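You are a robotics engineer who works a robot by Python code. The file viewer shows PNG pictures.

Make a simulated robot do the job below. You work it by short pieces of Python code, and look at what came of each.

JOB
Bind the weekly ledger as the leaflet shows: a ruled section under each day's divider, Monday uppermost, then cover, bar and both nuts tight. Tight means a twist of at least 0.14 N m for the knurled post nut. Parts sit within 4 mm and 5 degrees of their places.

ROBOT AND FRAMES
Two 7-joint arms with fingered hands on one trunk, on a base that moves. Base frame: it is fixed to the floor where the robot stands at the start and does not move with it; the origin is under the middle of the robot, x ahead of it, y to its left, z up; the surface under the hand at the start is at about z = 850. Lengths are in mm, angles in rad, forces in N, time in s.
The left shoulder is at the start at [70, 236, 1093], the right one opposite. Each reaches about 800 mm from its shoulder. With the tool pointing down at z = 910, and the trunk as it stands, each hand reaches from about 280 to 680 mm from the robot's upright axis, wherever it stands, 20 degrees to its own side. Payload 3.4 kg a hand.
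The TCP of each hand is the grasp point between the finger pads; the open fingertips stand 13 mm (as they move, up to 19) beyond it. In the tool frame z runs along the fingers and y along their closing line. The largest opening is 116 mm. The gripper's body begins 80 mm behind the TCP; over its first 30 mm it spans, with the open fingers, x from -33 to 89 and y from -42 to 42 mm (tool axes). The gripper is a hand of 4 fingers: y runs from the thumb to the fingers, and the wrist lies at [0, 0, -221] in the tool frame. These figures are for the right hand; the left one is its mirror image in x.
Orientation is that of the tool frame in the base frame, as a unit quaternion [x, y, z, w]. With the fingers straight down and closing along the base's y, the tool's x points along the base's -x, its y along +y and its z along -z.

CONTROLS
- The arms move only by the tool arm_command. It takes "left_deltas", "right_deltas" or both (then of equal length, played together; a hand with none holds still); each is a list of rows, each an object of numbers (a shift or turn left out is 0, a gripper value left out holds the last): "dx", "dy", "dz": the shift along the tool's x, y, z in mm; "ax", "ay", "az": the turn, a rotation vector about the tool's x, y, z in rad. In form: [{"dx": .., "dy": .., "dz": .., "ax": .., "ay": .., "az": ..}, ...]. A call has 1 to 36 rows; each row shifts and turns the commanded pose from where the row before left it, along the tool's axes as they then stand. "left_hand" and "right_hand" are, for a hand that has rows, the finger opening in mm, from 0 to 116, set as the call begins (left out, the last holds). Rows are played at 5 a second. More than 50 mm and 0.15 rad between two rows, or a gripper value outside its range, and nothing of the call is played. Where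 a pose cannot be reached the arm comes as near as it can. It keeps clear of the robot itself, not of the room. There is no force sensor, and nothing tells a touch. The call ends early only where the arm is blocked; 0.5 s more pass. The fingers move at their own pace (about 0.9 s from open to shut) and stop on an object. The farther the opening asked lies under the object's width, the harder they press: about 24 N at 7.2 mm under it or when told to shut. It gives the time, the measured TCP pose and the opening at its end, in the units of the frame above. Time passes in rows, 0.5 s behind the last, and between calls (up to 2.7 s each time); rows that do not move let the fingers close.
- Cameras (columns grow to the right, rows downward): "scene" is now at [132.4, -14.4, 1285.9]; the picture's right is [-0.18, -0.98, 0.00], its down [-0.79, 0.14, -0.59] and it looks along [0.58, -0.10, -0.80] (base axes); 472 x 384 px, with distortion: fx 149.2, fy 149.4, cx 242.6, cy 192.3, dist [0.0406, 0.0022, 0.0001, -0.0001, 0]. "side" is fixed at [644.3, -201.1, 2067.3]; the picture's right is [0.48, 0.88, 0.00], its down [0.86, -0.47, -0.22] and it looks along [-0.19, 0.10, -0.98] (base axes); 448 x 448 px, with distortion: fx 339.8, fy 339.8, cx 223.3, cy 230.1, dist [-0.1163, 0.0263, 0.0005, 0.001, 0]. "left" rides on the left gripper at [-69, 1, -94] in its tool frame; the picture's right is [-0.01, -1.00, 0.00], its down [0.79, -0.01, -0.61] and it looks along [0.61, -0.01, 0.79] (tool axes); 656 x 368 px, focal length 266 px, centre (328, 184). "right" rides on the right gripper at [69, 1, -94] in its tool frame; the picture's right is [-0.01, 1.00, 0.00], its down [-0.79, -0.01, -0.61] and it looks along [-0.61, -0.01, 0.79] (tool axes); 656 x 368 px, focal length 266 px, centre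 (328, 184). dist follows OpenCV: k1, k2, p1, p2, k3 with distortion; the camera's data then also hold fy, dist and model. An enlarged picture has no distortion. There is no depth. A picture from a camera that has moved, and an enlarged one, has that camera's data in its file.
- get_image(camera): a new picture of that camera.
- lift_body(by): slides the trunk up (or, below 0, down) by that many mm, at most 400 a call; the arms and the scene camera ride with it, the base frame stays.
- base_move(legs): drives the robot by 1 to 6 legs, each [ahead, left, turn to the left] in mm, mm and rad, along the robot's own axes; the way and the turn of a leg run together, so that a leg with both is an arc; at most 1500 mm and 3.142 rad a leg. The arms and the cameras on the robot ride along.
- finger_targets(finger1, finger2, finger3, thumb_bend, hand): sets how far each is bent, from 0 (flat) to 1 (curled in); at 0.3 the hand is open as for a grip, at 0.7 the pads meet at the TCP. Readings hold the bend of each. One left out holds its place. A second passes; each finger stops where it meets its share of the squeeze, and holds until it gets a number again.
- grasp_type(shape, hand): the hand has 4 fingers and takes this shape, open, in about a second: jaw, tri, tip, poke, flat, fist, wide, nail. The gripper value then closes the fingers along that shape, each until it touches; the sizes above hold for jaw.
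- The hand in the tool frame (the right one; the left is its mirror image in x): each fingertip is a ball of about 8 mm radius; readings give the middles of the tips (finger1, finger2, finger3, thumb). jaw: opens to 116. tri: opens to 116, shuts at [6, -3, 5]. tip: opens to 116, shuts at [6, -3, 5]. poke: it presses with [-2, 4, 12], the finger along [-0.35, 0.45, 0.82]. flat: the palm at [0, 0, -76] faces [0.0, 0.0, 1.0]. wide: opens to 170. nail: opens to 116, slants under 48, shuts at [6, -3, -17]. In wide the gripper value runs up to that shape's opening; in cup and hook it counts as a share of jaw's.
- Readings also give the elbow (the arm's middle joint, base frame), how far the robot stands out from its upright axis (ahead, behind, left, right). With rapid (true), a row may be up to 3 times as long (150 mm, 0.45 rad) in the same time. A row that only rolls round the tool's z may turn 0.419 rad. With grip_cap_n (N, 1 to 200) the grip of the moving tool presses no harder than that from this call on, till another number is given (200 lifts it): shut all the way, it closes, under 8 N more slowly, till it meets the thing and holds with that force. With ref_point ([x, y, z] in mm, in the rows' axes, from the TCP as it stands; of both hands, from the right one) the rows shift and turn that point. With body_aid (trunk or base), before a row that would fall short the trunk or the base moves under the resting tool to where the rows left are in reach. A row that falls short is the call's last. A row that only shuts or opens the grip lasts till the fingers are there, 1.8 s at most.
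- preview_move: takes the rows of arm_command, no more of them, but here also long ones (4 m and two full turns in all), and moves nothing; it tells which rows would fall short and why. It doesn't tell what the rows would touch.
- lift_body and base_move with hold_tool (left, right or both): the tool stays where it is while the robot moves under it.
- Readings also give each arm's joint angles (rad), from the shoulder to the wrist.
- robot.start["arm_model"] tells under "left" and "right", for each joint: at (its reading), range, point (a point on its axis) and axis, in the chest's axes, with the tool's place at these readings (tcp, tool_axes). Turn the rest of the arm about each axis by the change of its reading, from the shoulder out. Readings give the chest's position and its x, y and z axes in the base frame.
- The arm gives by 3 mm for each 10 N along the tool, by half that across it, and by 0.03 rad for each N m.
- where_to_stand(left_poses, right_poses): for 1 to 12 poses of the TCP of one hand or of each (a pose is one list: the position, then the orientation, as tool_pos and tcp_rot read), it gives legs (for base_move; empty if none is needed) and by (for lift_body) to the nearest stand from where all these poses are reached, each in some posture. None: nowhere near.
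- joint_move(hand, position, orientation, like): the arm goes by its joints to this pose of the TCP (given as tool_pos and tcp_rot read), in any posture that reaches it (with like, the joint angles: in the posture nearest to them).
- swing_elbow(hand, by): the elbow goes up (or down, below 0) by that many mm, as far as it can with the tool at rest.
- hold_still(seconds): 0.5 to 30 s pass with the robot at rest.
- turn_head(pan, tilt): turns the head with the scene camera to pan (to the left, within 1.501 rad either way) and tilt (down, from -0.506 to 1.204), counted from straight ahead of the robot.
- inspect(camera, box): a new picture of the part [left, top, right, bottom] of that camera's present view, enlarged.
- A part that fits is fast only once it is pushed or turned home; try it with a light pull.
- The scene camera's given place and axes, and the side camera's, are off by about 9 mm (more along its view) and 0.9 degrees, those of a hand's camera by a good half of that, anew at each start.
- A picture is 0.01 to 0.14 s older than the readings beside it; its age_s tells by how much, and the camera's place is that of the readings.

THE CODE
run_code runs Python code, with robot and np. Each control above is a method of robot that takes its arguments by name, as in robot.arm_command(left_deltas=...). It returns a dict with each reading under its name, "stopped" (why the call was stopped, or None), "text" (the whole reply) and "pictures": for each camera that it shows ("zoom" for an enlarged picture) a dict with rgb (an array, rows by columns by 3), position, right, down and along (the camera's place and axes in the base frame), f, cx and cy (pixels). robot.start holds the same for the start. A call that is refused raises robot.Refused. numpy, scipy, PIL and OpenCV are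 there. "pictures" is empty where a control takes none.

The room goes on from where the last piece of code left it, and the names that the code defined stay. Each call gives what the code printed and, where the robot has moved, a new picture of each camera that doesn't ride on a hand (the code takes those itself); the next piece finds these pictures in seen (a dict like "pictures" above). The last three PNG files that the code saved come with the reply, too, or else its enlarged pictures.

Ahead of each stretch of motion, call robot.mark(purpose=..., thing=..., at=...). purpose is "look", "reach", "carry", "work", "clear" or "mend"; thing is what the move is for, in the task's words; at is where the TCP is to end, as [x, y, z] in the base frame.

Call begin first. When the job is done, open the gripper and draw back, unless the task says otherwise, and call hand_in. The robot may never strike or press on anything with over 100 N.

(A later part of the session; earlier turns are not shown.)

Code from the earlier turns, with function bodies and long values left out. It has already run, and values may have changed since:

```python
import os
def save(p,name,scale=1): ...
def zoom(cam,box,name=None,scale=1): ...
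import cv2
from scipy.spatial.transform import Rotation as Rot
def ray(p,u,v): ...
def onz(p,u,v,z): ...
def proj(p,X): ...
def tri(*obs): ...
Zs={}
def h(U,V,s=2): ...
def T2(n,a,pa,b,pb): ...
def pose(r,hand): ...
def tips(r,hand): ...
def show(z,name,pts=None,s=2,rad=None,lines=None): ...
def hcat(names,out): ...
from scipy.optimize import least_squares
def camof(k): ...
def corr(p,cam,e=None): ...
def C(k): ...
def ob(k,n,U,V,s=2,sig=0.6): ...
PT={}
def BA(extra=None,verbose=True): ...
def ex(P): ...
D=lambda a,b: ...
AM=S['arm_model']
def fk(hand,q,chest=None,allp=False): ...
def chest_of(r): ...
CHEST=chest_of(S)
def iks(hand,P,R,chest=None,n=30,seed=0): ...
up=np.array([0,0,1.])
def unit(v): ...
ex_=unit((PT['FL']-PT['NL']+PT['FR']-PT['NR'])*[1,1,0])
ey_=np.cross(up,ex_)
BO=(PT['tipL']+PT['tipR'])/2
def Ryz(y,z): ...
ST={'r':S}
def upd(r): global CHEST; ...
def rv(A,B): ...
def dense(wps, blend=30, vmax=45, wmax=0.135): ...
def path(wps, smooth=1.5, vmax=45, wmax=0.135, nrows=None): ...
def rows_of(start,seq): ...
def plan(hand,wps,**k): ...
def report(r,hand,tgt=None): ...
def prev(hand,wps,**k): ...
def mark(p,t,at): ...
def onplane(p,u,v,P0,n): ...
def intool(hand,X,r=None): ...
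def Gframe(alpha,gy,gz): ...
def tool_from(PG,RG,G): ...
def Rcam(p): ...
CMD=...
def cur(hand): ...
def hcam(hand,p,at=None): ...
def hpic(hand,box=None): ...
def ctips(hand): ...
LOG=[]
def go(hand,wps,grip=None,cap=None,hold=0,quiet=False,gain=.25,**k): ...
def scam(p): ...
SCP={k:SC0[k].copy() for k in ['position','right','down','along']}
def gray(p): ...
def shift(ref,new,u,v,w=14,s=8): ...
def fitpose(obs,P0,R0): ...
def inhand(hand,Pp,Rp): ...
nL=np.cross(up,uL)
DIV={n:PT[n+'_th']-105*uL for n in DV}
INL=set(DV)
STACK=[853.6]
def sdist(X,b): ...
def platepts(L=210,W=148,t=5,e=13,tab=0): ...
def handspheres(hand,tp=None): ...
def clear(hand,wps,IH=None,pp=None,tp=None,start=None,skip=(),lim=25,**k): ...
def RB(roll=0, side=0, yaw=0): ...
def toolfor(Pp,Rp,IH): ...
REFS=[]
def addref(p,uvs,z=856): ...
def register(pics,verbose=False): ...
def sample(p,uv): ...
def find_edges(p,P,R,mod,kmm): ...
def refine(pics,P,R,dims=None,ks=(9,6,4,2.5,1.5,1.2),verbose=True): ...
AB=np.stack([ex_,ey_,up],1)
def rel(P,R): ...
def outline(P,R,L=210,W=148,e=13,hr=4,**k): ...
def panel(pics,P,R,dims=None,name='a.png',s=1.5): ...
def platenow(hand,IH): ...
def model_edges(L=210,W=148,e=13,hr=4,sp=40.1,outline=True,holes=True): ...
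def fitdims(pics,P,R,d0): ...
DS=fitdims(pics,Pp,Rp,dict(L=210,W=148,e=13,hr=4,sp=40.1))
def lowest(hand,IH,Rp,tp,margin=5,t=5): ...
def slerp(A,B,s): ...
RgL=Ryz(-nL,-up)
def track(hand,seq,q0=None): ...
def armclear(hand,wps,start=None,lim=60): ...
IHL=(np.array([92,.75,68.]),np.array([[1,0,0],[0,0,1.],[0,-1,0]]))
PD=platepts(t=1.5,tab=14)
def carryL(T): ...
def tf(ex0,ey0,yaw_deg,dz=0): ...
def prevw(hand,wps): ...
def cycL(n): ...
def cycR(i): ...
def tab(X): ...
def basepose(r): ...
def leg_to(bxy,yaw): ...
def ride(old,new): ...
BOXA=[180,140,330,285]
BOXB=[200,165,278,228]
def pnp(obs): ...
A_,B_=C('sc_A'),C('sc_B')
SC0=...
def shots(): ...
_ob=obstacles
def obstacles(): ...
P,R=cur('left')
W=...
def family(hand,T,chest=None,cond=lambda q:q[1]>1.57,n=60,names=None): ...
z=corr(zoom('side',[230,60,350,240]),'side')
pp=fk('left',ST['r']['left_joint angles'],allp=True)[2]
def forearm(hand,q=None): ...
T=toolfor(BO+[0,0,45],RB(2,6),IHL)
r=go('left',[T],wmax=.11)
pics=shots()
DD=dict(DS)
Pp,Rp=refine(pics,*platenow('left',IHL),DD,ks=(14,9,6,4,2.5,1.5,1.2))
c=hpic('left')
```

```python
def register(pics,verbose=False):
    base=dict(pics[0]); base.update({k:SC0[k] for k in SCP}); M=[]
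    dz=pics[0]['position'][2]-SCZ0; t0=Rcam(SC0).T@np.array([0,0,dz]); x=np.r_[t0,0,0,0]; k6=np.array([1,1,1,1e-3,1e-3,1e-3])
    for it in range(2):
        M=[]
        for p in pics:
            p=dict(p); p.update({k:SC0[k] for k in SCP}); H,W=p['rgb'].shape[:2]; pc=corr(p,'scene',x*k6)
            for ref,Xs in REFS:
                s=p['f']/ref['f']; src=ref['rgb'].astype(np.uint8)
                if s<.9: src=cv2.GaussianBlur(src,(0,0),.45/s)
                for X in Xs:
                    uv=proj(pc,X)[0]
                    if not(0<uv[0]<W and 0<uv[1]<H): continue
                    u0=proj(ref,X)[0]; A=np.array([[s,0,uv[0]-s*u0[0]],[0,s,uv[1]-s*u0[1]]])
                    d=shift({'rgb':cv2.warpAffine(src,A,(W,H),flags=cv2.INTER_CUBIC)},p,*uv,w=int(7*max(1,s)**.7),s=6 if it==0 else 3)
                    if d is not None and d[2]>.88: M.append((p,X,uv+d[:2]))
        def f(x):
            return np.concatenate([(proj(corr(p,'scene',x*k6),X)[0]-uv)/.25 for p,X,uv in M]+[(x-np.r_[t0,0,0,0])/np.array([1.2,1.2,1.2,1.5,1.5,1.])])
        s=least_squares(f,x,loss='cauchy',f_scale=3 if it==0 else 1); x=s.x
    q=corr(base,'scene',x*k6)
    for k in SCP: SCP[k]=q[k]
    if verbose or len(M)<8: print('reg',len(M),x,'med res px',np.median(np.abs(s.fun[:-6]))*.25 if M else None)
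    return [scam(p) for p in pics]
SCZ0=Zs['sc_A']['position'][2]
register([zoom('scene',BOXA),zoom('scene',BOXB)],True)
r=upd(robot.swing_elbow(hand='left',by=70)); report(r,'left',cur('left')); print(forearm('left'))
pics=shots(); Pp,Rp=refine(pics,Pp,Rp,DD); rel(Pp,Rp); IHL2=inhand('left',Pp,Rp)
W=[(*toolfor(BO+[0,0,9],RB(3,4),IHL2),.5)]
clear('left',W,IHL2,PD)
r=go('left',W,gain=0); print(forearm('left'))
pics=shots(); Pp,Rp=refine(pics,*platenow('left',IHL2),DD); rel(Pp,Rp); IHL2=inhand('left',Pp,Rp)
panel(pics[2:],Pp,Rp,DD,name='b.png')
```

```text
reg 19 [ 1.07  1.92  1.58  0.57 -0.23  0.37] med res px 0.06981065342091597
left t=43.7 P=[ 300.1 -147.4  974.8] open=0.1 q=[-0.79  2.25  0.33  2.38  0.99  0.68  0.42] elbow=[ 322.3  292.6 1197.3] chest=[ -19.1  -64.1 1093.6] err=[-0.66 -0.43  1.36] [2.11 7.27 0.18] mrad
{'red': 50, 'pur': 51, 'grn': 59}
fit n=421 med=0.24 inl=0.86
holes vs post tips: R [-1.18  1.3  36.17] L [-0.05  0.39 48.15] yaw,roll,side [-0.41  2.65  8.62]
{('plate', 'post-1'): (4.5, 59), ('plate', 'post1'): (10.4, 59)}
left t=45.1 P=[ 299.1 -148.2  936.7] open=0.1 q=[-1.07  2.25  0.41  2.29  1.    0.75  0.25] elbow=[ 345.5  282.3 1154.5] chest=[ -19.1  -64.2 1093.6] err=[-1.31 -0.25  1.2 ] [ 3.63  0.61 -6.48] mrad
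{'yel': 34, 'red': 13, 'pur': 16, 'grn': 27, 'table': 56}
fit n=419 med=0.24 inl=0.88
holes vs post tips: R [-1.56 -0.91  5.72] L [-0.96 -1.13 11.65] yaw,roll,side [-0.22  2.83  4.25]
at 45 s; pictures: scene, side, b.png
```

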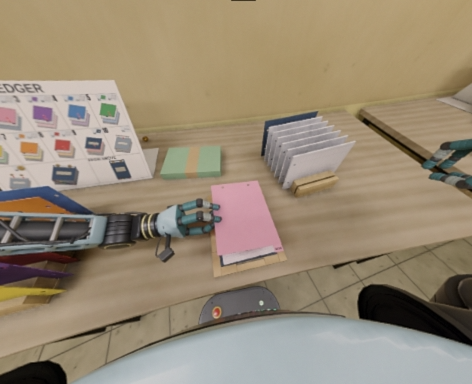

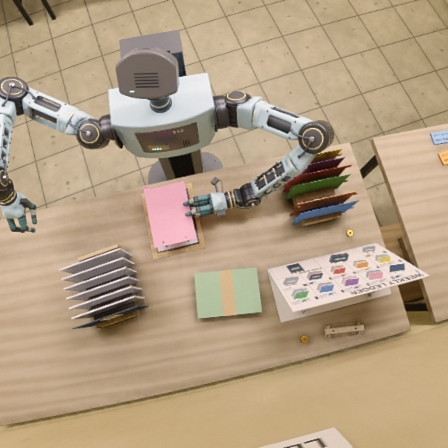

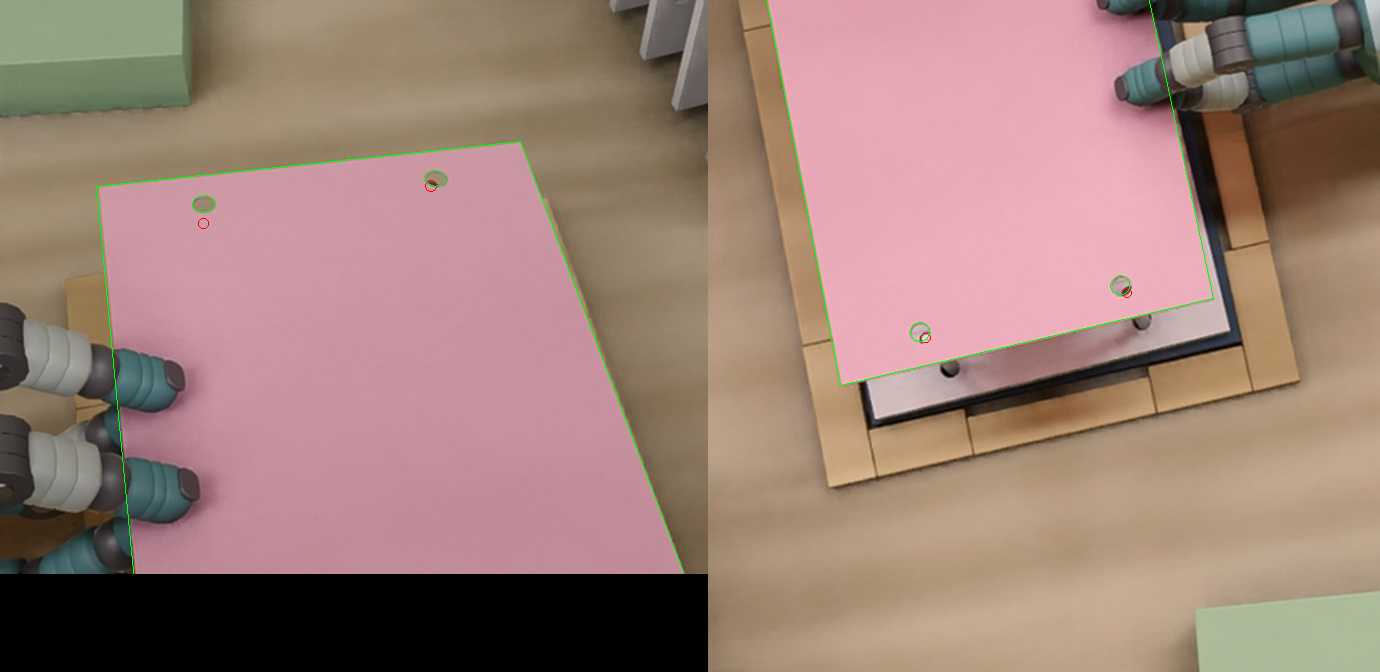

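```python
_reg=register
def register(pics,verbose=False):
    global SCZ0
    z0=SCZ0
    if abs(pics[0]['position'][2]-SCZ0)<6: SCZ0=pics[0]['position'][2]
    out=_reg(pics,verbose); SCZ0=z0; return out
def worstL(T,q1=-1.09):
    q0=np.array([-1.07,2.25,0.41,2.29,1.,0.75,0.25]); lo,hi=np.array(AM['left']['range']).T
    def f(x):
        p,r=fk('left',x); return np.r_[(p-T[0])/100,Rot.from_matrix(r@T[1].T).as_rotvec(),.3*(x[0]-q1)]
    q=least_squares(f,q0,bounds=(lo,hi)).x; d=forearm('left',q); d.pop('table',0); return min(d.values()) if d else 60,q
def pitch(T,deg,about,hand):
    # raise the wrist: turn about the binder's long axis through a point
    Q=Rot.from_rotvec(ex_*np.radians(deg)*(1 if hand=='left' else -1)).as_matrix(); return (about+Q@(T[0]-about),Q@T[1])
TPL=[[-19,14,5],[19,14,5],[19,-14,5],[-19,-14,5]]
for ro,si in [(3,4),(6,8),(8,9)]:
    dz,why=lowest('left',IHL2,RB(ro,si),TPL,margin=7,t=1.5); T=toolfor(BO+[0,0,dz],RB(ro,si),IHL2); print(ro,si,dz,why,T[0],worstL(T)[0])
for dz in (-8,): print(worstL(toolfor(BO+[0,0,dz],RB(3,5),IHL2)))
T=toolfor(BO+[0,0,-22],RB(6,8),IHL2)
for a,b in [(8,5),(16,12),(22,26),(30,40)]:
    T2=pitch(T,a,T[0],'left'); T2=(T2[0]+b*ey_,T2[1]); print(a,b,worstL(T2))
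W=[(*toolfor(BO+[0,0,7],RB(3,4),IHL2),.1),(*toolfor(BO+[0,0,-8],RB(3,5),IHL2),.12)]
r=go('left',W,gain=0,smooth=1); print(forearm('left'))
pics=shots(); Pp,Rp=refine(pics,*platenow('left',IHL2),DD); rel(Pp,Rp)
panel(pics[2:],None,None,name='b.png')
```

```text
3 4 -12.0 frame [ 301.57 -147.57  914.79] 17
6 8 -24.0 frame [ 302.47 -148.25  912.2 ] 12
8 9 -29.0 frame [ 303.23 -148.63  911.49] 12
(12, array([-1.09,  2.32,  0.37,  2.26,  1.07,  0.81,  0.18]))
8 5 (9, array([-1.09,  2.1 ,  0.54,  2.32,  0.63,  0.45,  0.66]))
16 12 (16, array([-1.09,  2.  ,  0.66,  2.37,  0.01,  0.32,  1.32]))
22 26 (21, array([-1.09,  1.91,  0.75,  2.4 , -0.55,  0.38,  1.89]))
30 40 (35, array([-1.09,  1.87,  0.86,  2.42, -0.93,  0.5 ,  2.32]))
left t=46.6 P=[ 301.2 -149.2  920.9] open=0.2 q=[-1.13  2.26  0.43  2.27  1.    0.76  0.21] elbow=[ 350.8  275.6 1146.7] chest=[ -19.1  -64.2 1093.6] err=[-0.41 -1.54  0.94] [-1.37 -1.45  0.26] mrad
{'yel': 31, 'red': 5, 'pur': 10, 'grn': 20, 'table': 42}
fit n=421 med=0.30 inl=0.77
holes vs post tips: R [  0.69  -0.3  -10.73] L [ 0.78 -0.58 -4.03] yaw,roll,side [0.17 2.76 4.81]
at 47 s; pictures: scene, side, b.png
```

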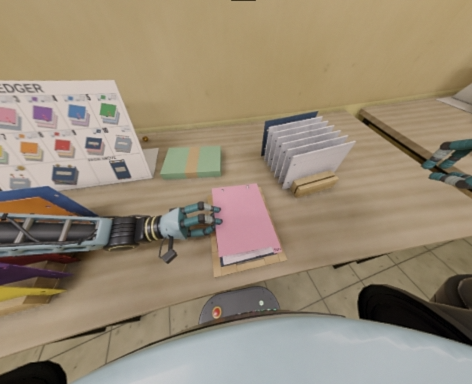

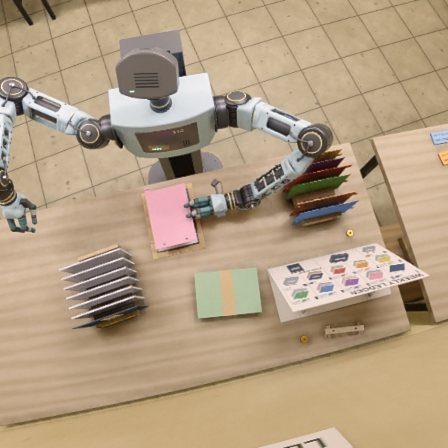

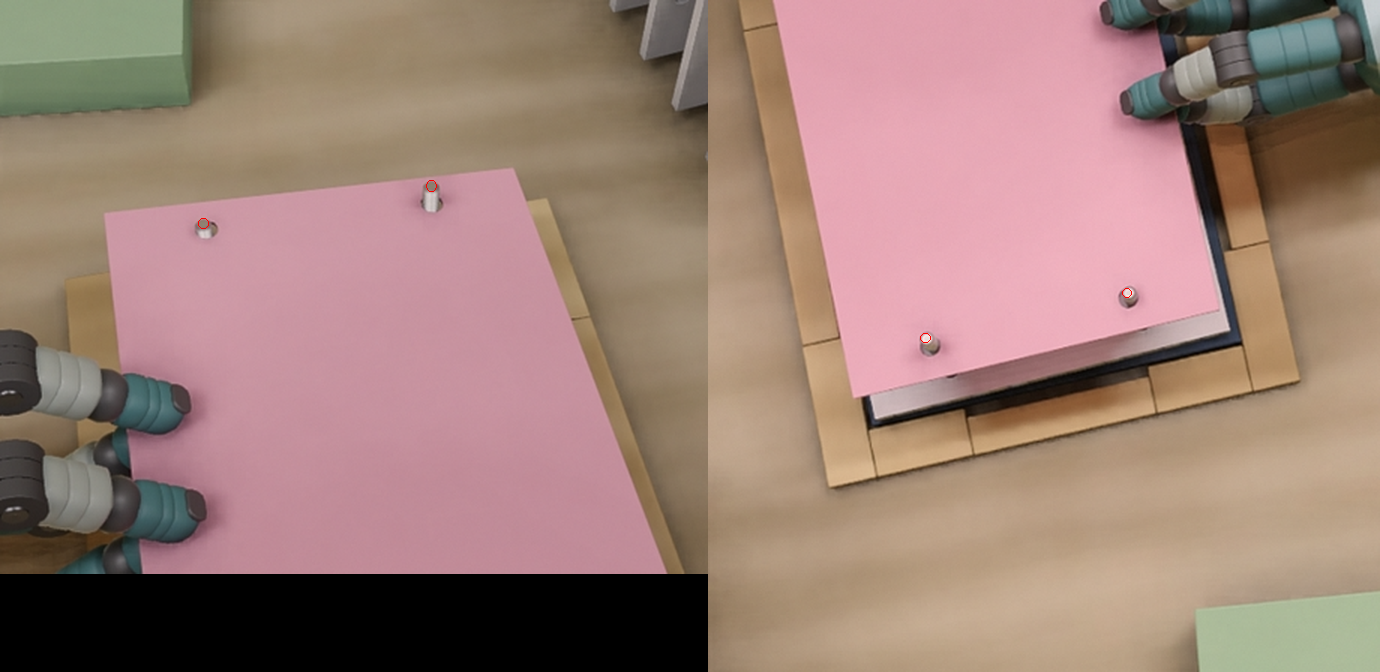

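```python
z=corr(zoom('side',[260,130,340,210]),'side'); save(z,'c.png',1.5)
T=toolfor(BO-.4*ex_+[0,0,-23],RB(6,8.5),IHL2)
r=go('left',[(*T,.2)],gain=0,smooth=1); print(forearm('left'))
pics=shots(); Pp,Rp=refine(pics,*platenow('left',IHL2),DD); rel(Pp,Rp)
mark('clear','Sunday divider (pink)',T[0]+30*ey_)
def outL(T,drop):
    T1=pitch(T,12,T[0],'left'); T1=(T1[0]+1*ey_-[0,0,drop*.6],T1[1],.7)
    T2=pitch(T,22,T[0],'left'); T2=(T2[0]+6*ey_-[0,0,drop],T2[1],.7)
    T3=pitch(T,28,T[0],'left'); T3=(T3[0]+32*ey_-[0,0,drop],T3[1],.3)
    return [T1,T2,T3]
W=outL(T,16); clear('left',W,tp=TPL); print([worstL(w)[0] for w in W]); prev('left',W)
```

```text
left t=47.9 P=[ 302.7 -148.1  914.9] open=0.2 q=[-1.08  2.29  0.4   2.27  1.    0.72  0.29] elbow=[ 350.1  270.9 1157.9] chest=[ -19.   -64.2 1093.6] err=[0.58 0.13 1.12] [-1.23 -0.36 -3.08] mrad
{'yel': 38, 'red': 13, 'pur': 19, 'grn': 25, 'table': 50}
fit n=417 med=0.23 inl=0.79
holes vs post tips: R [ -0.76   0.54 -28.13] L [  0.29  -0.31 -16.54] yaw,roll,side [0.09 5.76 8.37]
{('hand', 'stack'): (13.8, 31), ('hand', 'table'): (9.8, 15)}
[17, 30, 27]
9 rows: every row is in reach
left fingertips at the last pose, as now bent (base frame): [[290.0, -121.0, 903.0], [327.0, -129.0, 900.0], [328.0, -123.0, 890.0], [291.0, -114.0, 894.0]]
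at 48 s; pictures: scene, side, c.png
```

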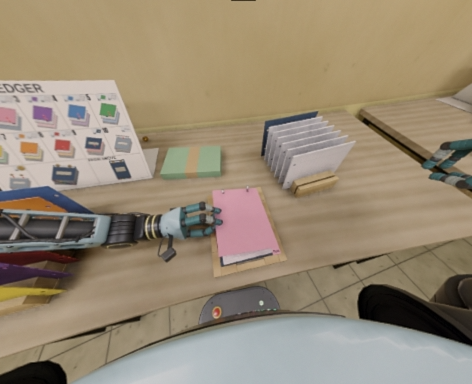

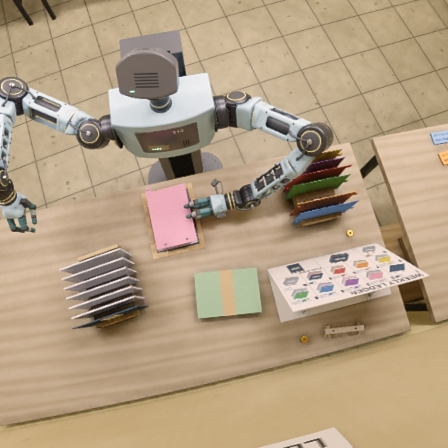

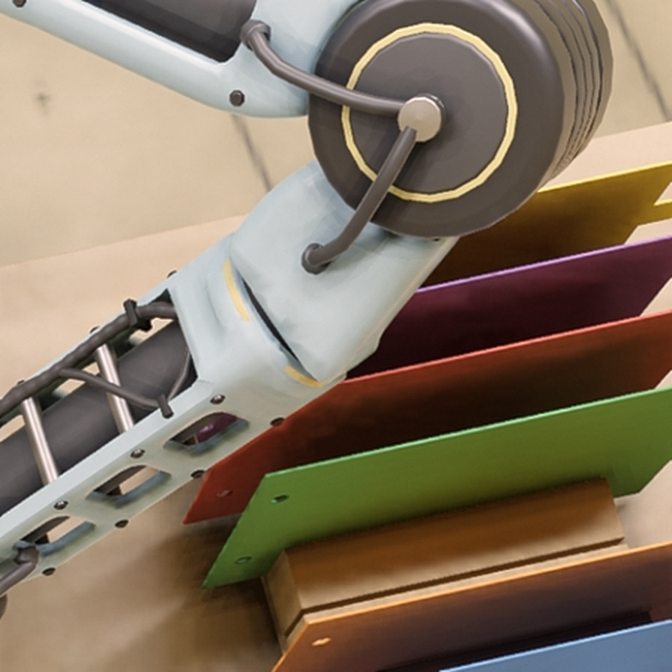

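```python
def hoverL(n): return (DIV[n]+.8*nL+[0,0,22],RgL)
def backL(T3,n):
    H=hoverL(n)
    return [(T3[0]+25*ey_+[0,0,90],slerp(T3[1],H[1],.3)),(T3[0]+(H[0]-T3[0])*np.array([.6,.55,0])+[0,0,175],slerp(T3[1],H[1],.85)),(H[0]+[0,0,30],H[1]),(*H,.5)]
r=go('left',W,grip=12,gain=0,smooth=1); print(forearm('left'))
pics=shots(); Pp,Rp=refine(pics,np.r_[BO[:2],861],RB(),DD); rel(Pp,Rp)
panel(pics[:2],Pp,Rp,DD,name='b.png')
W2=backL(W[-1],'pur'); clear('left',W2,lim=40); armclear('left',W2); prev('left',W2)
```

```text
left t=50.0 P=[ 311.1 -117.8  898. ] open=12.8 q=[-0.62  2.45  0.23  2.41  0.83  0.39  0.73] elbow=[ 313.6  251.5 1253. ] chest=[ -19.5  -64.4 1093.4] err=[ 0.3  -0.37  0.22] [-0.47  0.1  -3.75] mrad
{}
fit n=336 med=0.47 inl=0.60
holes vs post tips: R [  0.89   0.06 -58.46] L [ -1.18   0.03 -59.29] yaw,roll,side [ 1.49 -0.21 -0.59]
{('hand', 'yel'): (17.6, 59), ('hand', 'red'): (15.5, 59), ('hand', 'pur'): (13.1, 59), ('hand', 'grn'): (39.8, 59), ('hand', 'stack'): (28.0, 0), ('hand', 'table'): (19.2, 0)}
forearm {} end q [ 0.72  2.37 -0.63  2.04 -0.95  1.52 -0.02] elbow [  83.53  363.53 1247.68]
19 rows: every row is in reach
left fingertips at the last pose, as now bent (base frame): [[377.0, 330.0, 1025.0], [366.0, 294.0, 1025.0], [391.0, 286.0, 1025.0], [402.0, 323.0, 1025.0]]
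at 50 s; pictures: scene, side, b.png
```

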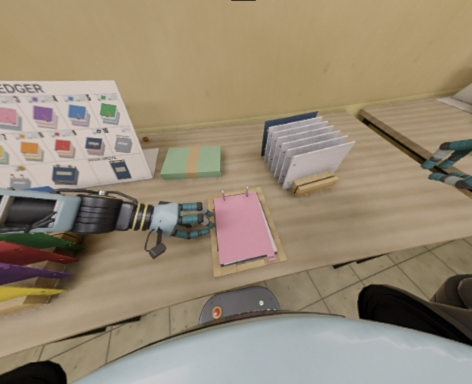

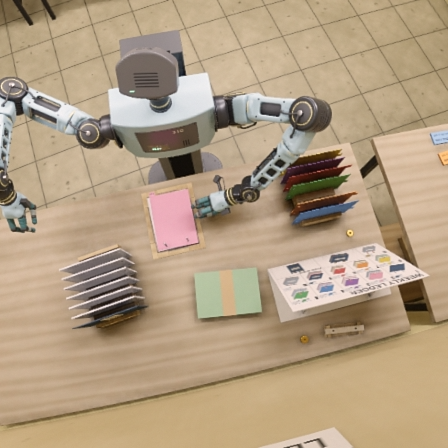

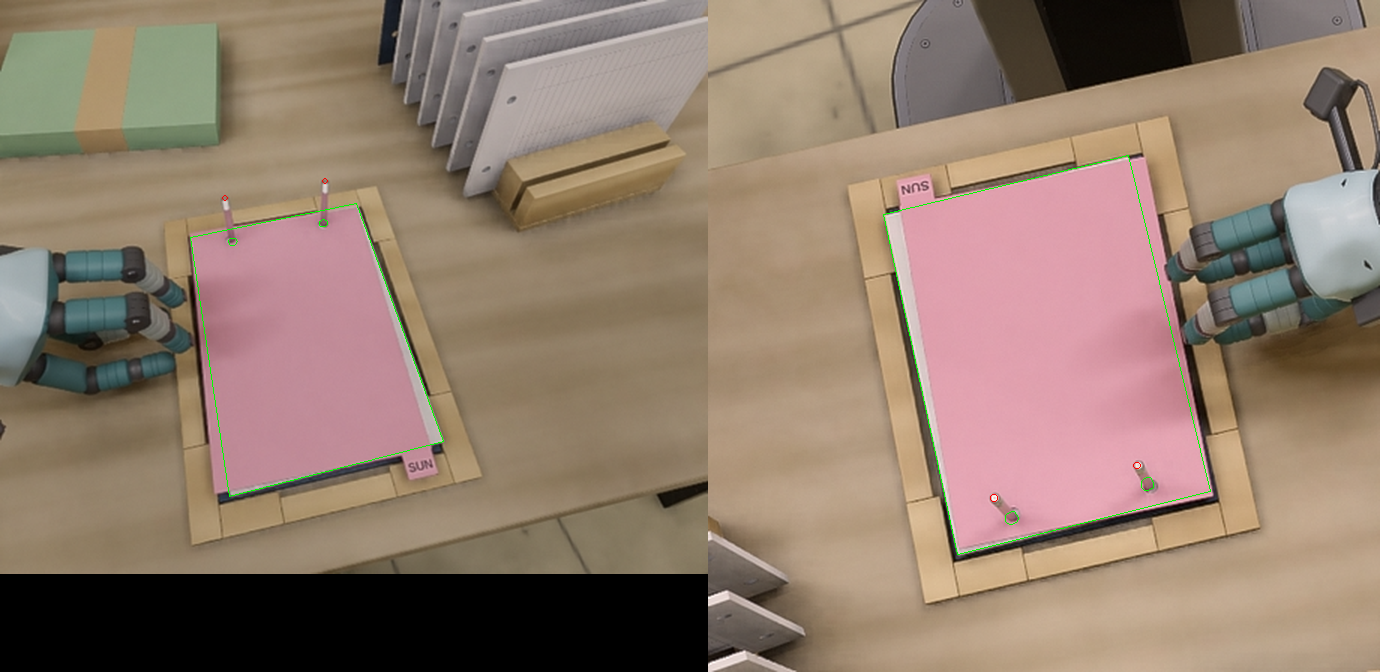

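```python
STACK[0]=861.1
Pp,Rp=refine(pics,np.r_[BO[:2],861.1],RB(yaw=-1.4),DD,ks=(2.5,1.5,1.2)); rel(Pp,Rp)
for x in (-110,-140):
    Q=BO+x*ex_; Q[2]=850
    TL=(Q,Ryz(-ey_,-up)); TRr=(Q,Ryz(ey_,-up))
    print(x,'L',prevw('left',[(CMD['left'][0]+[0,0,60],slerp(CMD['left'][1],TL[1],.5)),(Q+[0,0,60],TL[1]),TL]))
    print(x,'R',prevw('right',[((CMD['right'][0]+Q)/2+[0,0,100],slerp(CMD['right'][1],TRr[1],.5)),(Q+[0,0,60],TRr[1]),TRr]))
    print(x,'R2',prevw('right',[((CMD['right'][0]+Q)/2+[0,0,100],slerp(CMD['right'][1],Ryz(-ey_,-up),.5)),(Q+[0,0,60],Ryz(-ey_,-up)),(Q,Ryz(-ey_,-up))]))
```

```text
fit n=405 med=0.27 inl=0.71
holes vs post tips: R [ -1.     1.31 -57.32] L [  0.43   1.29 -57.56] yaw,roll,side [-1.02 -0.29 -0.17]
-110 L left hand would fall short: row 2, 3 (row 2: joint 2, 7 at its end (1 is at the shoulder); short by 73.0 mm and 0.314 rad; another posture of the arm reaches the last pose; with body_aid the robot looks for a place from which the rows are in reach)
-110 R every row is in reach
-110 R2 every row is in reach
-140 L left hand would fall short: row 2, 3 (row 2: joint 2, 7 at its end (1 is at the shoulder); short by 81.0 mm and 0.332 rad; another posture of the arm reaches the last pose; with body_aid the robot looks for a place from which the rows are in reach)
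-140 R every row is in reach
-140 R2 right hand would fall short: row 2 (row 2: joint 4 at its end (1 is at the shoulder); short by 185.0 mm and 0.628 rad; another posture of the arm reaches the last pose; with body_aid the robot looks for a place from which the rows are in reach)
at 50 s; pictures: scene, side
```

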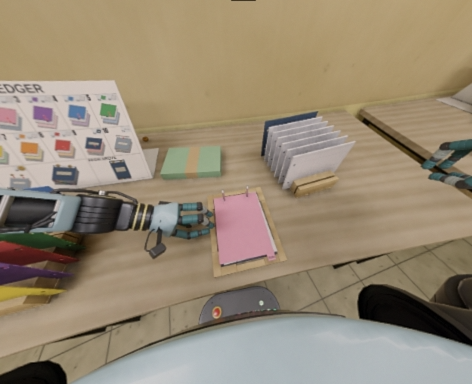

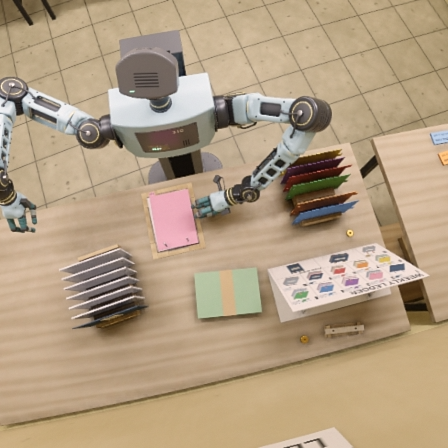

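```python
mark('clear','Sunday divider (pink)',hoverL('pur')[0])
r=go('left',W2,grip=7)
Q=BO-135*ex_; Q[2]=915; RW=Ryz(ey_,-up)
mark('mend','ruled section and Sunday divider',[Q[0],Q[1],862])
r=upd(robot.grasp_type(shape='wide',hand='right')); print(r['right_fingertips'],r['right_opening'])
P,R=cur('right')
W=[((P+Q)/2+[30,0,75],slerp(R,RW,.6)),(Q+[0,0,50],RW),(Q,RW,.7)]
prev('right',W)
r=go('right',W,grip=148); print(r['right_fingertips'],r['right_opening'])
print((ctips('right')-BO)@AB,ctips('right')[:,2])
pics=shots(); 
for i in (0,1): show(pics[i],'t%d.png'%i,ctips('right'),rad=8,s=1.5)
hcat(['t0.png','t1.png'],'a.png'); os.remove('t0.png');os.remove('t1.png')
c=hpic('right'); show(c,'b.png',ctips('right'),rad=8,s=1.5,lines=outline(np.r_[BO[:2],861.1],RB(),**DD))
```

```text
left t=55.2 P=[ 384.2  307.5 1030.7] open=6.8 q=[ 0.9   2.22 -0.66  2.05 -1.07  1.68  0.08] elbow=[  91.7  391.2 1205.8] chest=[ -18.7  -62.3 1094.1] err=[ 0.76 -1.42  1.99] [ 0.39  2.8  -1.06] mrad
[[18.8, 91.4, -10.9], [-18.7, 91.1, -11.2], [-18.3, -93.8, -11.7], [19.5, -93.8, -11.9]] 169.5
15 rows: right hand would fall short: row 13, 14 (row 13: joint 2, 7 at its end (1 is at the shoulder); short by 25.0 mm and 0.052 rad; another posture of the arm reaches the last pose; with body_aid the robot looks for a place from which the rows are in reach)
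right fingertips at the last pose, as now bent (base frame): [[248.0, -106.0, 925.0], [284.0, -117.0, 925.0], [234.0, -294.0, 926.0], [197.0, -285.0, 927.0]]
right t=60.1 P=[ 236.3 -220.7  969.2] open=148.5 q=[-0.83  2.55  1.28  2.29 -1.    1.32  3.  ] elbow=[ 105.1 -490.3 1253.3] chest=[ -18.6  -61.8 1094.2] err=[ -4.76 -20.34  54.2 ] [-6.22 -1.16 54.22] mrad
[[18.9, 81.8, -6.5], [-19.3, 81.6, -4.5], [-18.5, -82.0, -5.1], [18.2, -81.7, -5.2]] 148.5
[[-154.78   76.33   16.47]
 [-116.58   76.64   14.49]
 [-115.16  -86.95   15.33]
 [-151.86  -87.15   15.4 ]] [934.92 932.95 933.78 933.85]
at 60 s; pictures: scene, side, a.png, b.png
```

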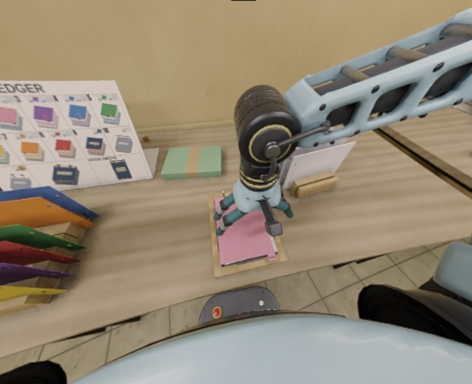

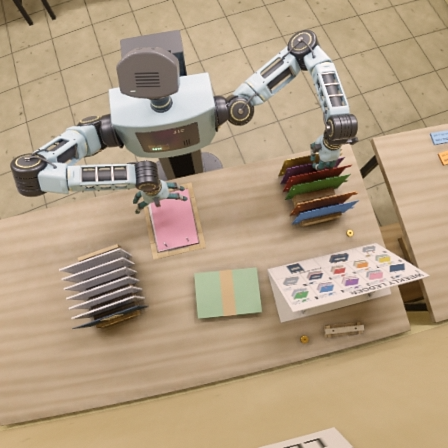

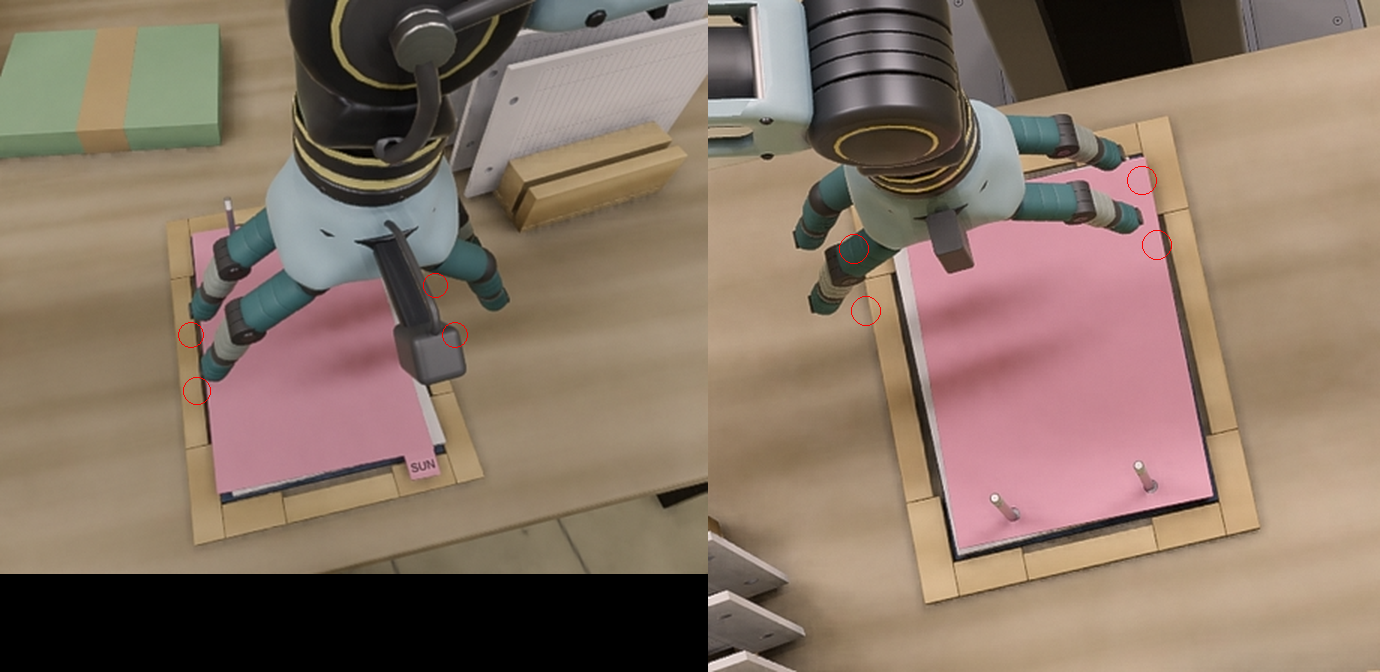

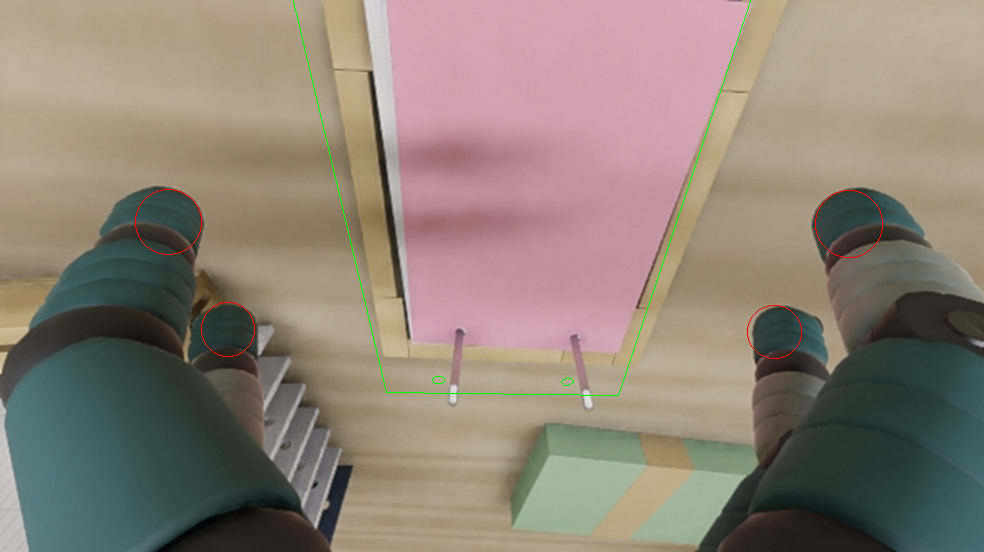

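```python
def go(hand,wps,grip=None,cap=None,hold=0,quiet=False,gain=.25,force=False,**k):
    s=CMD[hand]; seq=path([s]+list(wps),**k); rows=rows_of(s,seq)+[{'dx':0.}]*hold
    for i in range(0,len(rows),36):
        a={hand+'_deltas':rows[i:i+36]}
        t=robot.preview_move(**a)['text']
        if 'every row is in reach' not in t and not force: raise RuntimeError(t)
        if grip is not None: a[hand+'_hand']=float(grip)
        if cap is not None: a['grip_cap_n']=cap
        r=upd(robot.arm_command(**a))
        if r['stopped']: break
    M=pose(r,hand); T=wps[-1]; far=np.linalg.norm(M[0]-T[0])>7 or np.linalg.norm(rv(T[1],M[1]))>.035
    if not quiet or r['stopped'] or far: report(r,hand,wps[-1])
    LOG.append((hand,T[:2],M,r[hand+'_joint angles']))
    if r['stopped'] or far:
        CMD[hand]=M; raise RuntimeError('off target: '+r['text'][:300])
    CMD[hand]=(T[0]+gain*(M[0]-T[0]),T[1]@Rot.from_rotvec(gain*rv(T[1],M[1])).as_matrix())
    return r
print(ST['r']['text'][:200])
CMD['right']=pose(ST['r'],'right')
print(robot.preview_move(right_deltas=[{'dx':0.}])['text'],ctips('right'))
P,R=cur('right')
for x in (-135,-115,-95):
    Q=BO+x*ex_; Q[2]=857
    W=[(Q+[0,0,60]-10*ey_,RW),(Q+[0,0,28],RW),(Q,RW,.3)]; print(x); prev('right',W)
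```

```text
time_s: 60.1
left_tool_pos: [386.0, 308.3, 1029.0]
left_tcp_rot: [-0.602, 0.799, 0.001, -0.001]
left_opening: 6.8
left_shape: jaw
left_bend: [0.68, 0.68, 0.68, 0.68]
left_fingertips: [[-19.7, 10.6, 3.
every row is in reach
right fingertips at the last pose, as now bent (base frame): [[236.0, -137.0, 973.0], [274.0, -145.0, 973.0], [237.0, -305.0, 974.0], [200.0, -297.0, 974.0]] [[ 235.73 -136.71  975.18]
 [ 272.97 -145.27  973.28]
 [ 236.42 -304.73  974.82]
 [ 200.67 -296.41  974.82]]
-135
6 rows: right hand would fall short: row 1, 2, 3, 4 (row 1: joint 2, 7 at its end (1 is at the shoulder); short by 6.0 mm and 0.0 rad; another posture of the arm reaches the last pose; with body_aid the robot looks for a place from which the rows are in reach)
right fingertips at the last pose, as now bent (base frame): [[246.0, -117.0, 862.0], [283.0, -127.0, 861.0], [238.0, -285.0, 861.0], [201.0, -274.0, 861.0]]
-115
6 rows: right hand would fall short: row 2, 3, 4 (row 2: joint 2, 7 at its end (1 is at the shoulder); short by 37.0 mm and 0.035 rad; another posture of the arm reaches the last pose; with body_aid the robot looks for a place from which the rows are in reach)
right fingertips at the last pose, as now bent (base frame): [[266.0, -122.0, 862.0], [302.0, -133.0, 861.0], [257.0, -290.0, 861.0], [221.0, -280.0, 861.0]]
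-95
6 rows: right hand would fall short: row 2, 3, 4 (row 2: joint 2, 7 at its end (1 is at the shoulder); short by 38.0 mm and 0.035 rad; another posture of the arm reaches the last pose; with body_aid the robot looks for a place from which the rows are in reach)
right fingertips at the last pose, as now bent (base frame): [[285.0, -128.0, 862.0], [321.0, -138.0, 861.0], [276.0, -296.0, 861.0], [240.0, -285.0, 861.0]]
at 60 s; pictures: scene, side
```

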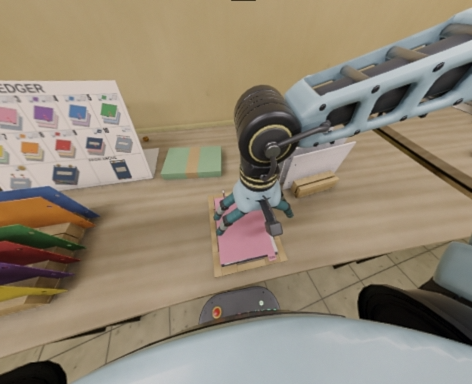

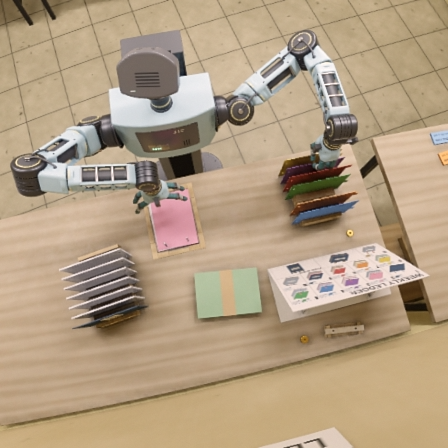

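```python
def rotw(axis,deg): return Rot.from_rotvec(np.array(axis)*np.radians(deg)).as_matrix()
def ok(hand,W,**k):
    return robot.preview_move(**{hand+'_deltas':plan(hand,W,**k)[:36]})['text'].split('\n')[0]
Q=BO-135*ex_; Q[2]=858
for t1,t2,yw in [(5,0,0),(6,2,0),(6,0,2),(8,2,2),(6,0,3)]:
    Ry=rotw(up,yw)@RW
    W=[(Q+[0,0,65]-8*ey_,rotw(ex_,t1)@Ry),(Q+[0,0,22],rotw(ex_,t2*.5+1)@Ry,.5),(Q+[0,0,8],Ry,.4)]
    print(t1,t2,yw,ok('right',W))
```

```text
5 0 0 right hand would fall short: row 2, 3, 4, 5 (row 2: joint 2, 7 at its end (1 is at the shoulder); short by 21.0 mm and 0.035 rad; another posture of the arm reaches the last pose; with body_aid the robot looks for a place from which the rows are in reach)
6 2 0 right hand would fall short: row 2, 3, 4, 5 (row 2: joint 2, 7 at its end (1 is at the shoulder); short by 20.0 mm and 0.035 rad; another posture of the arm reaches the last pose; with body_aid the robot looks for a place from which the rows are in reach)
6 0 2 right hand would fall short: row 2, 3, 4, 5 (row 2: joint 2, 7 at its end (1 is at the shoulder); short by 11.0 mm and 0.017 rad; another posture of the arm reaches the last pose; with body_aid the robot looks for a place from which the rows are in reach)
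8 2 2 right hand would fall short: row 3, 4, 5 (row 3: joint 2, 7 at its end (1 is at the shoulder); short by 23.0 mm and 0.0 rad; another posture of the arm reaches the last pose; with body_aid the robot looks for a place from which the rows are in reach)
6 0 3 right hand would fall short: row 3, 4, 5 (row 3: joint 2, 7 at its end (1 is at the shoulder); short by 27.0 mm and 0.017 rad; another posture of the arm reaches the last pose; with body_aid the robot looks for a place from which the rows are in reach)
at 60 s; pictures: scene, side
```

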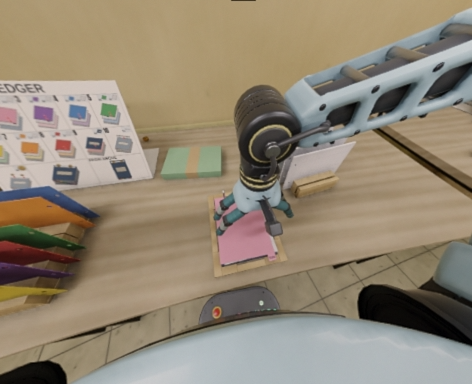

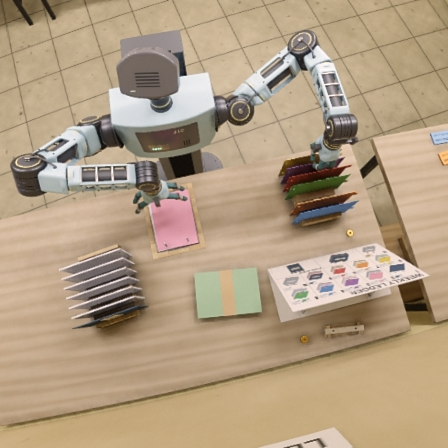

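```python
def swivel(hand,T,q0=None,steps=(-.15,.15),n=14):
    q0=np.array(ST['r'][hand+'_joint angles']) if q0 is None else np.array(q0)
    def solve(qs):
        def f(x):
            p,r=fk(hand,x); return np.r_[(p-T[0])/100,Rot.from_matrix(r@T[1].T).as_rotvec(),.003*(x-qs)]
        return least_squares(f,qs).x
    def null(q):
        J=[];p0,r0=fk(hand,q)
        for i in range(7):
            d=q.copy();d[i]+=1e-5;p,r=fk(hand,d);J.append(np.r_[(p-p0)/100,Rot.from_matrix(r@r0.T).as_rotvec()]/1e-5)
        return np.linalg.svd(np.array(J).T)[2][-1]
    qc=solve(q0); out=[qc]; lo,hi=np.array(AM[hand]['range']).T
    for sg in (1,-1):
        q=qc.copy(); v=sg*null(q); l=[]
        for k in range(n):
            w=null(q); v=w*np.sign(w@v); q=solve(q+.25*v); l.append(q)
        out=out+l if sg==1 else l[::-1]+out
    for q in out: print(q,fk(hand,q,allp=True)[2][3],'ok' if ((q>lo)&(q<hi)).all() else '-','*' if q is qc else '')
swivel('right',(Q,RW),n=10)
```

```text
[-2.49  2.88  2.23  2.3  -2.19  2.3   3.01] [ 125.29 -409.94  890.69] - 
[-2.37  2.8   2.14  2.3  -2.07  2.19  3.1 ] [ 136.47 -434.66  914.79] - 
[-2.24  2.73  2.05  2.3  -1.96  2.07  3.16] [ 146.69 -456.32  943.36] - 
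[-2.1   2.67  1.94  2.3  -1.87  1.95  3.21] [ 155.39 -473.71  975.15] - 
[-1.95  2.63  1.82  2.3  -1.78  1.83  3.24] [ 162.3  -486.3  1008.96] - 
[-1.79  2.6   1.69  2.3  -1.71  1.7   3.26] [ 167.33 -494.01 1043.89] - 
[-1.63  2.59  1.57  2.3  -1.63  1.58  3.28] [ 170.49 -496.92 1079.4 ] - 
[-1.47  2.6   1.44  2.3  -1.56  1.45  3.28] [ 171.77 -495.06 1115.17] - 
[-1.32  2.63  1.31  2.3  -1.49  1.33  3.27] [ 171.11 -488.33 1150.87] - 
[-1.17  2.67  1.19  2.3  -1.41  1.2   3.26] [ 168.42 -476.57 1185.98] - 
[-1.02  2.74  1.08  2.3  -1.32  1.07  3.23] [ 163.62 -459.72 1219.64] - *
[-0.89  2.81  0.99  2.3  -1.22  0.94  3.18] [ 156.79 -438.13 1250.56] - 
[-0.77  2.89  0.9   2.3  -1.11  0.82  3.12] [ 148.29 -412.94 1277.24] - 
[-0.66  2.98  0.84  2.3  -0.97  0.71  3.03] [ 138.82 -386.08 1298.48] - 
[-0.57  3.07  0.78  2.3  -0.82  0.63  2.91] [ 129.2  -359.66 1314.03] - 
[-0.5   3.14  0.74  2.3  -0.65  0.56  2.78] [ 120.05 -335.11 1324.64] - 
[-0.44  3.21  0.71  2.3  -0.48  0.51  2.64] [ 111.58 -312.79 1331.46] - 
[-0.38  3.28  0.69  2.3  -0.31  0.48  2.49] [ 103.69 -292.36 1335.54] - 
[-0.33  3.34  0.67  2.3  -0.13  0.47  2.33] [  96.19 -273.16 1337.57] - 
[-0.28  3.4   0.66  2.3   0.05  0.46  2.18] [  88.79 -254.5  1337.9 ] - 
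[-0.23  3.46  0.64  2.3   0.23  0.47  2.02] [  81.24 -235.65 1336.6 ] -
at 60 s; pictures: none, as the robot has not moved
```

```python
def attip(X,R,t): return (np.array(X)-R@np.array(t),R)
def bp(x,y,z): X=BO+x*ex_+y*ey_; X[2]=z; return X
th=np.array([18.5,-81.9,-5.2])
Rn=rotw(ey_,-7)@rotw(ex_,35)@RW
print(((np.array(ST['r']['right_fingertips'])-th)@Rn.T)@AB)
W=[attip(bp(-160,-60,900),Rn,th),(*attip(bp(-160,-58,875),Rn,th),.4)]
print(ok('right',W)); print(track('right',path([CMD['right']]+W))[-1])
r=go('right',W,gain=.4)
print((ctips('right')-BO)@AB,ctips('right')[:,2])
pics=shots()
for i in (0,1): show(pics[i],'t%d.png'%i,ctips('right'),rad=8,s=1.5)
hcat(['t0.png','t1.png'],'a.png'); os.remove('t0.png');os.remove('t1.png')
c=hpic('right'); show(c,'b.png',ctips('right'),rad=8,s=1.5,lines=outline(np.r_[BO[:2],861.1],RB(),**DD))
```

```text
[[-11.97 133.35  94.2 ]
 [ 26.16 134.33  97.12]
 [ 36.74  -0.02   4.37]
 [  0.28   0.16   0.15]]
right hand would fall short: row 5, 6, 7 (row 5: joint 4 at its end (1 is at the shoulder); short by 9.0 mm and 0.122 rad; the last pose is in reach with the trunk moved by -150.0 mm; with body_aid the robot looks for a place from which the rows are in reach)
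[-0.89  2.21  0.96  2.51 -1.18  0.67  2.77]
Traceback (most recent call last):
  File "code46", line 9, in <module>
    r=go('right',W,gain=.4)
  File "code43", line 7, in go
    if 'every row is in reach' not in t and not force: raise RuntimeError(t)
                                                       ^^^^^^^^^^^^^^^^^^^^^
RuntimeError: right hand would fall short: row 5, 6, 7 (row 5: joint 4 at its end (1 is at the shoulder); short by 9.0 mm and 0.122 rad; the last pose is in reach with the trunk moved by -150.0 mm; with body_aid the robot looks for a place from which the rows are in reach)
right fingertips at the last pose, as now bent (base frame): [[227.0, -117.0, 968.0], [263.0, -127.0, 972.0], [238.0, -260.0, 879.0], [202.0, -249.0, 874.0]]
at 60 s; pictures: scene, side
```

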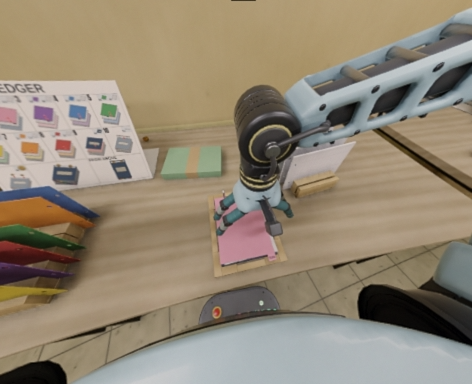

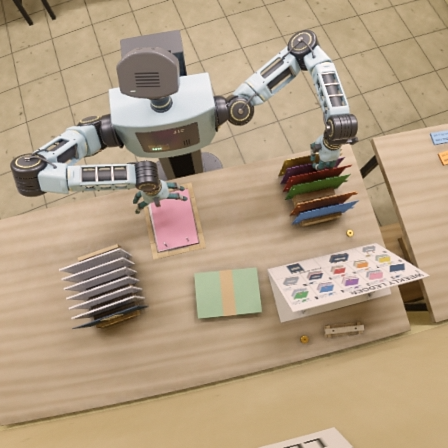

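```python
th=np.array([-18.5,-82,-5.1]); XN=-128
Rn=rotw(ey_,8)@rotw(ex_,33)@RW
print(((np.array(ST['r']['right_fingertips'])-th)@Rn.T)@AB)
W=[attip(bp(XN,-60,900),Rn,th),(*attip(bp(XN,-58,875),Rn,th),.4)]
print(ok('right',W+[attip(bp(XN,-93,874),Rn,th),attip(bp(XN,-93,862),Rn,th)])); print(track('right',path([CMD['right']]+W))[-1])
r=go('right',W,gain=.4)
print((ctips('right')-BO)@AB,ctips('right')[:,2])
pics=shots()
for i in (0,1): show(pics[i],'t%d.png'%i,ctips('right'),rad=8,s=1.5)
hcat(['t0.png','t1.png'],'a.png'); os.remove('t0.png');os.remove('t1.png')
c=hpic('right'); show(c,'b.png',ctips('right'),rad=8,s=1.5,lines=outline(np.r_[BO[:2],861.1],RB(),**DD))
```

```text
[[-24.46 136.61  94.71]
 [ 13.12 137.53  87.63]
 [  0.     0.     0.  ]
 [-36.31   0.2    5.35]]
every row is in reach
[-1.13  2.18  1.17  2.42 -1.11  0.84  2.81]
right t=62.2 P=[ 239.4 -187.6  916.9] open=148.5 q=[-0.8   2.31  0.85  2.42 -0.87  0.65  2.64] elbow=[  62.6 -533.7 1220.9] chest=[ -18.3  -62.4 1091.8] err=[ 0.15 -1.82 -0.66] [-2.08 -2.87  0.33] mrad
[[-152.28   77.95   50.95]
 [-114.69   78.87   43.91]
 [-127.68  -58.71  -43.67]
 [-163.99  -58.51  -38.36]] [969.4  962.36 874.79 880.09]
at 62 s; pictures: scene, side, a.png, b.png
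```

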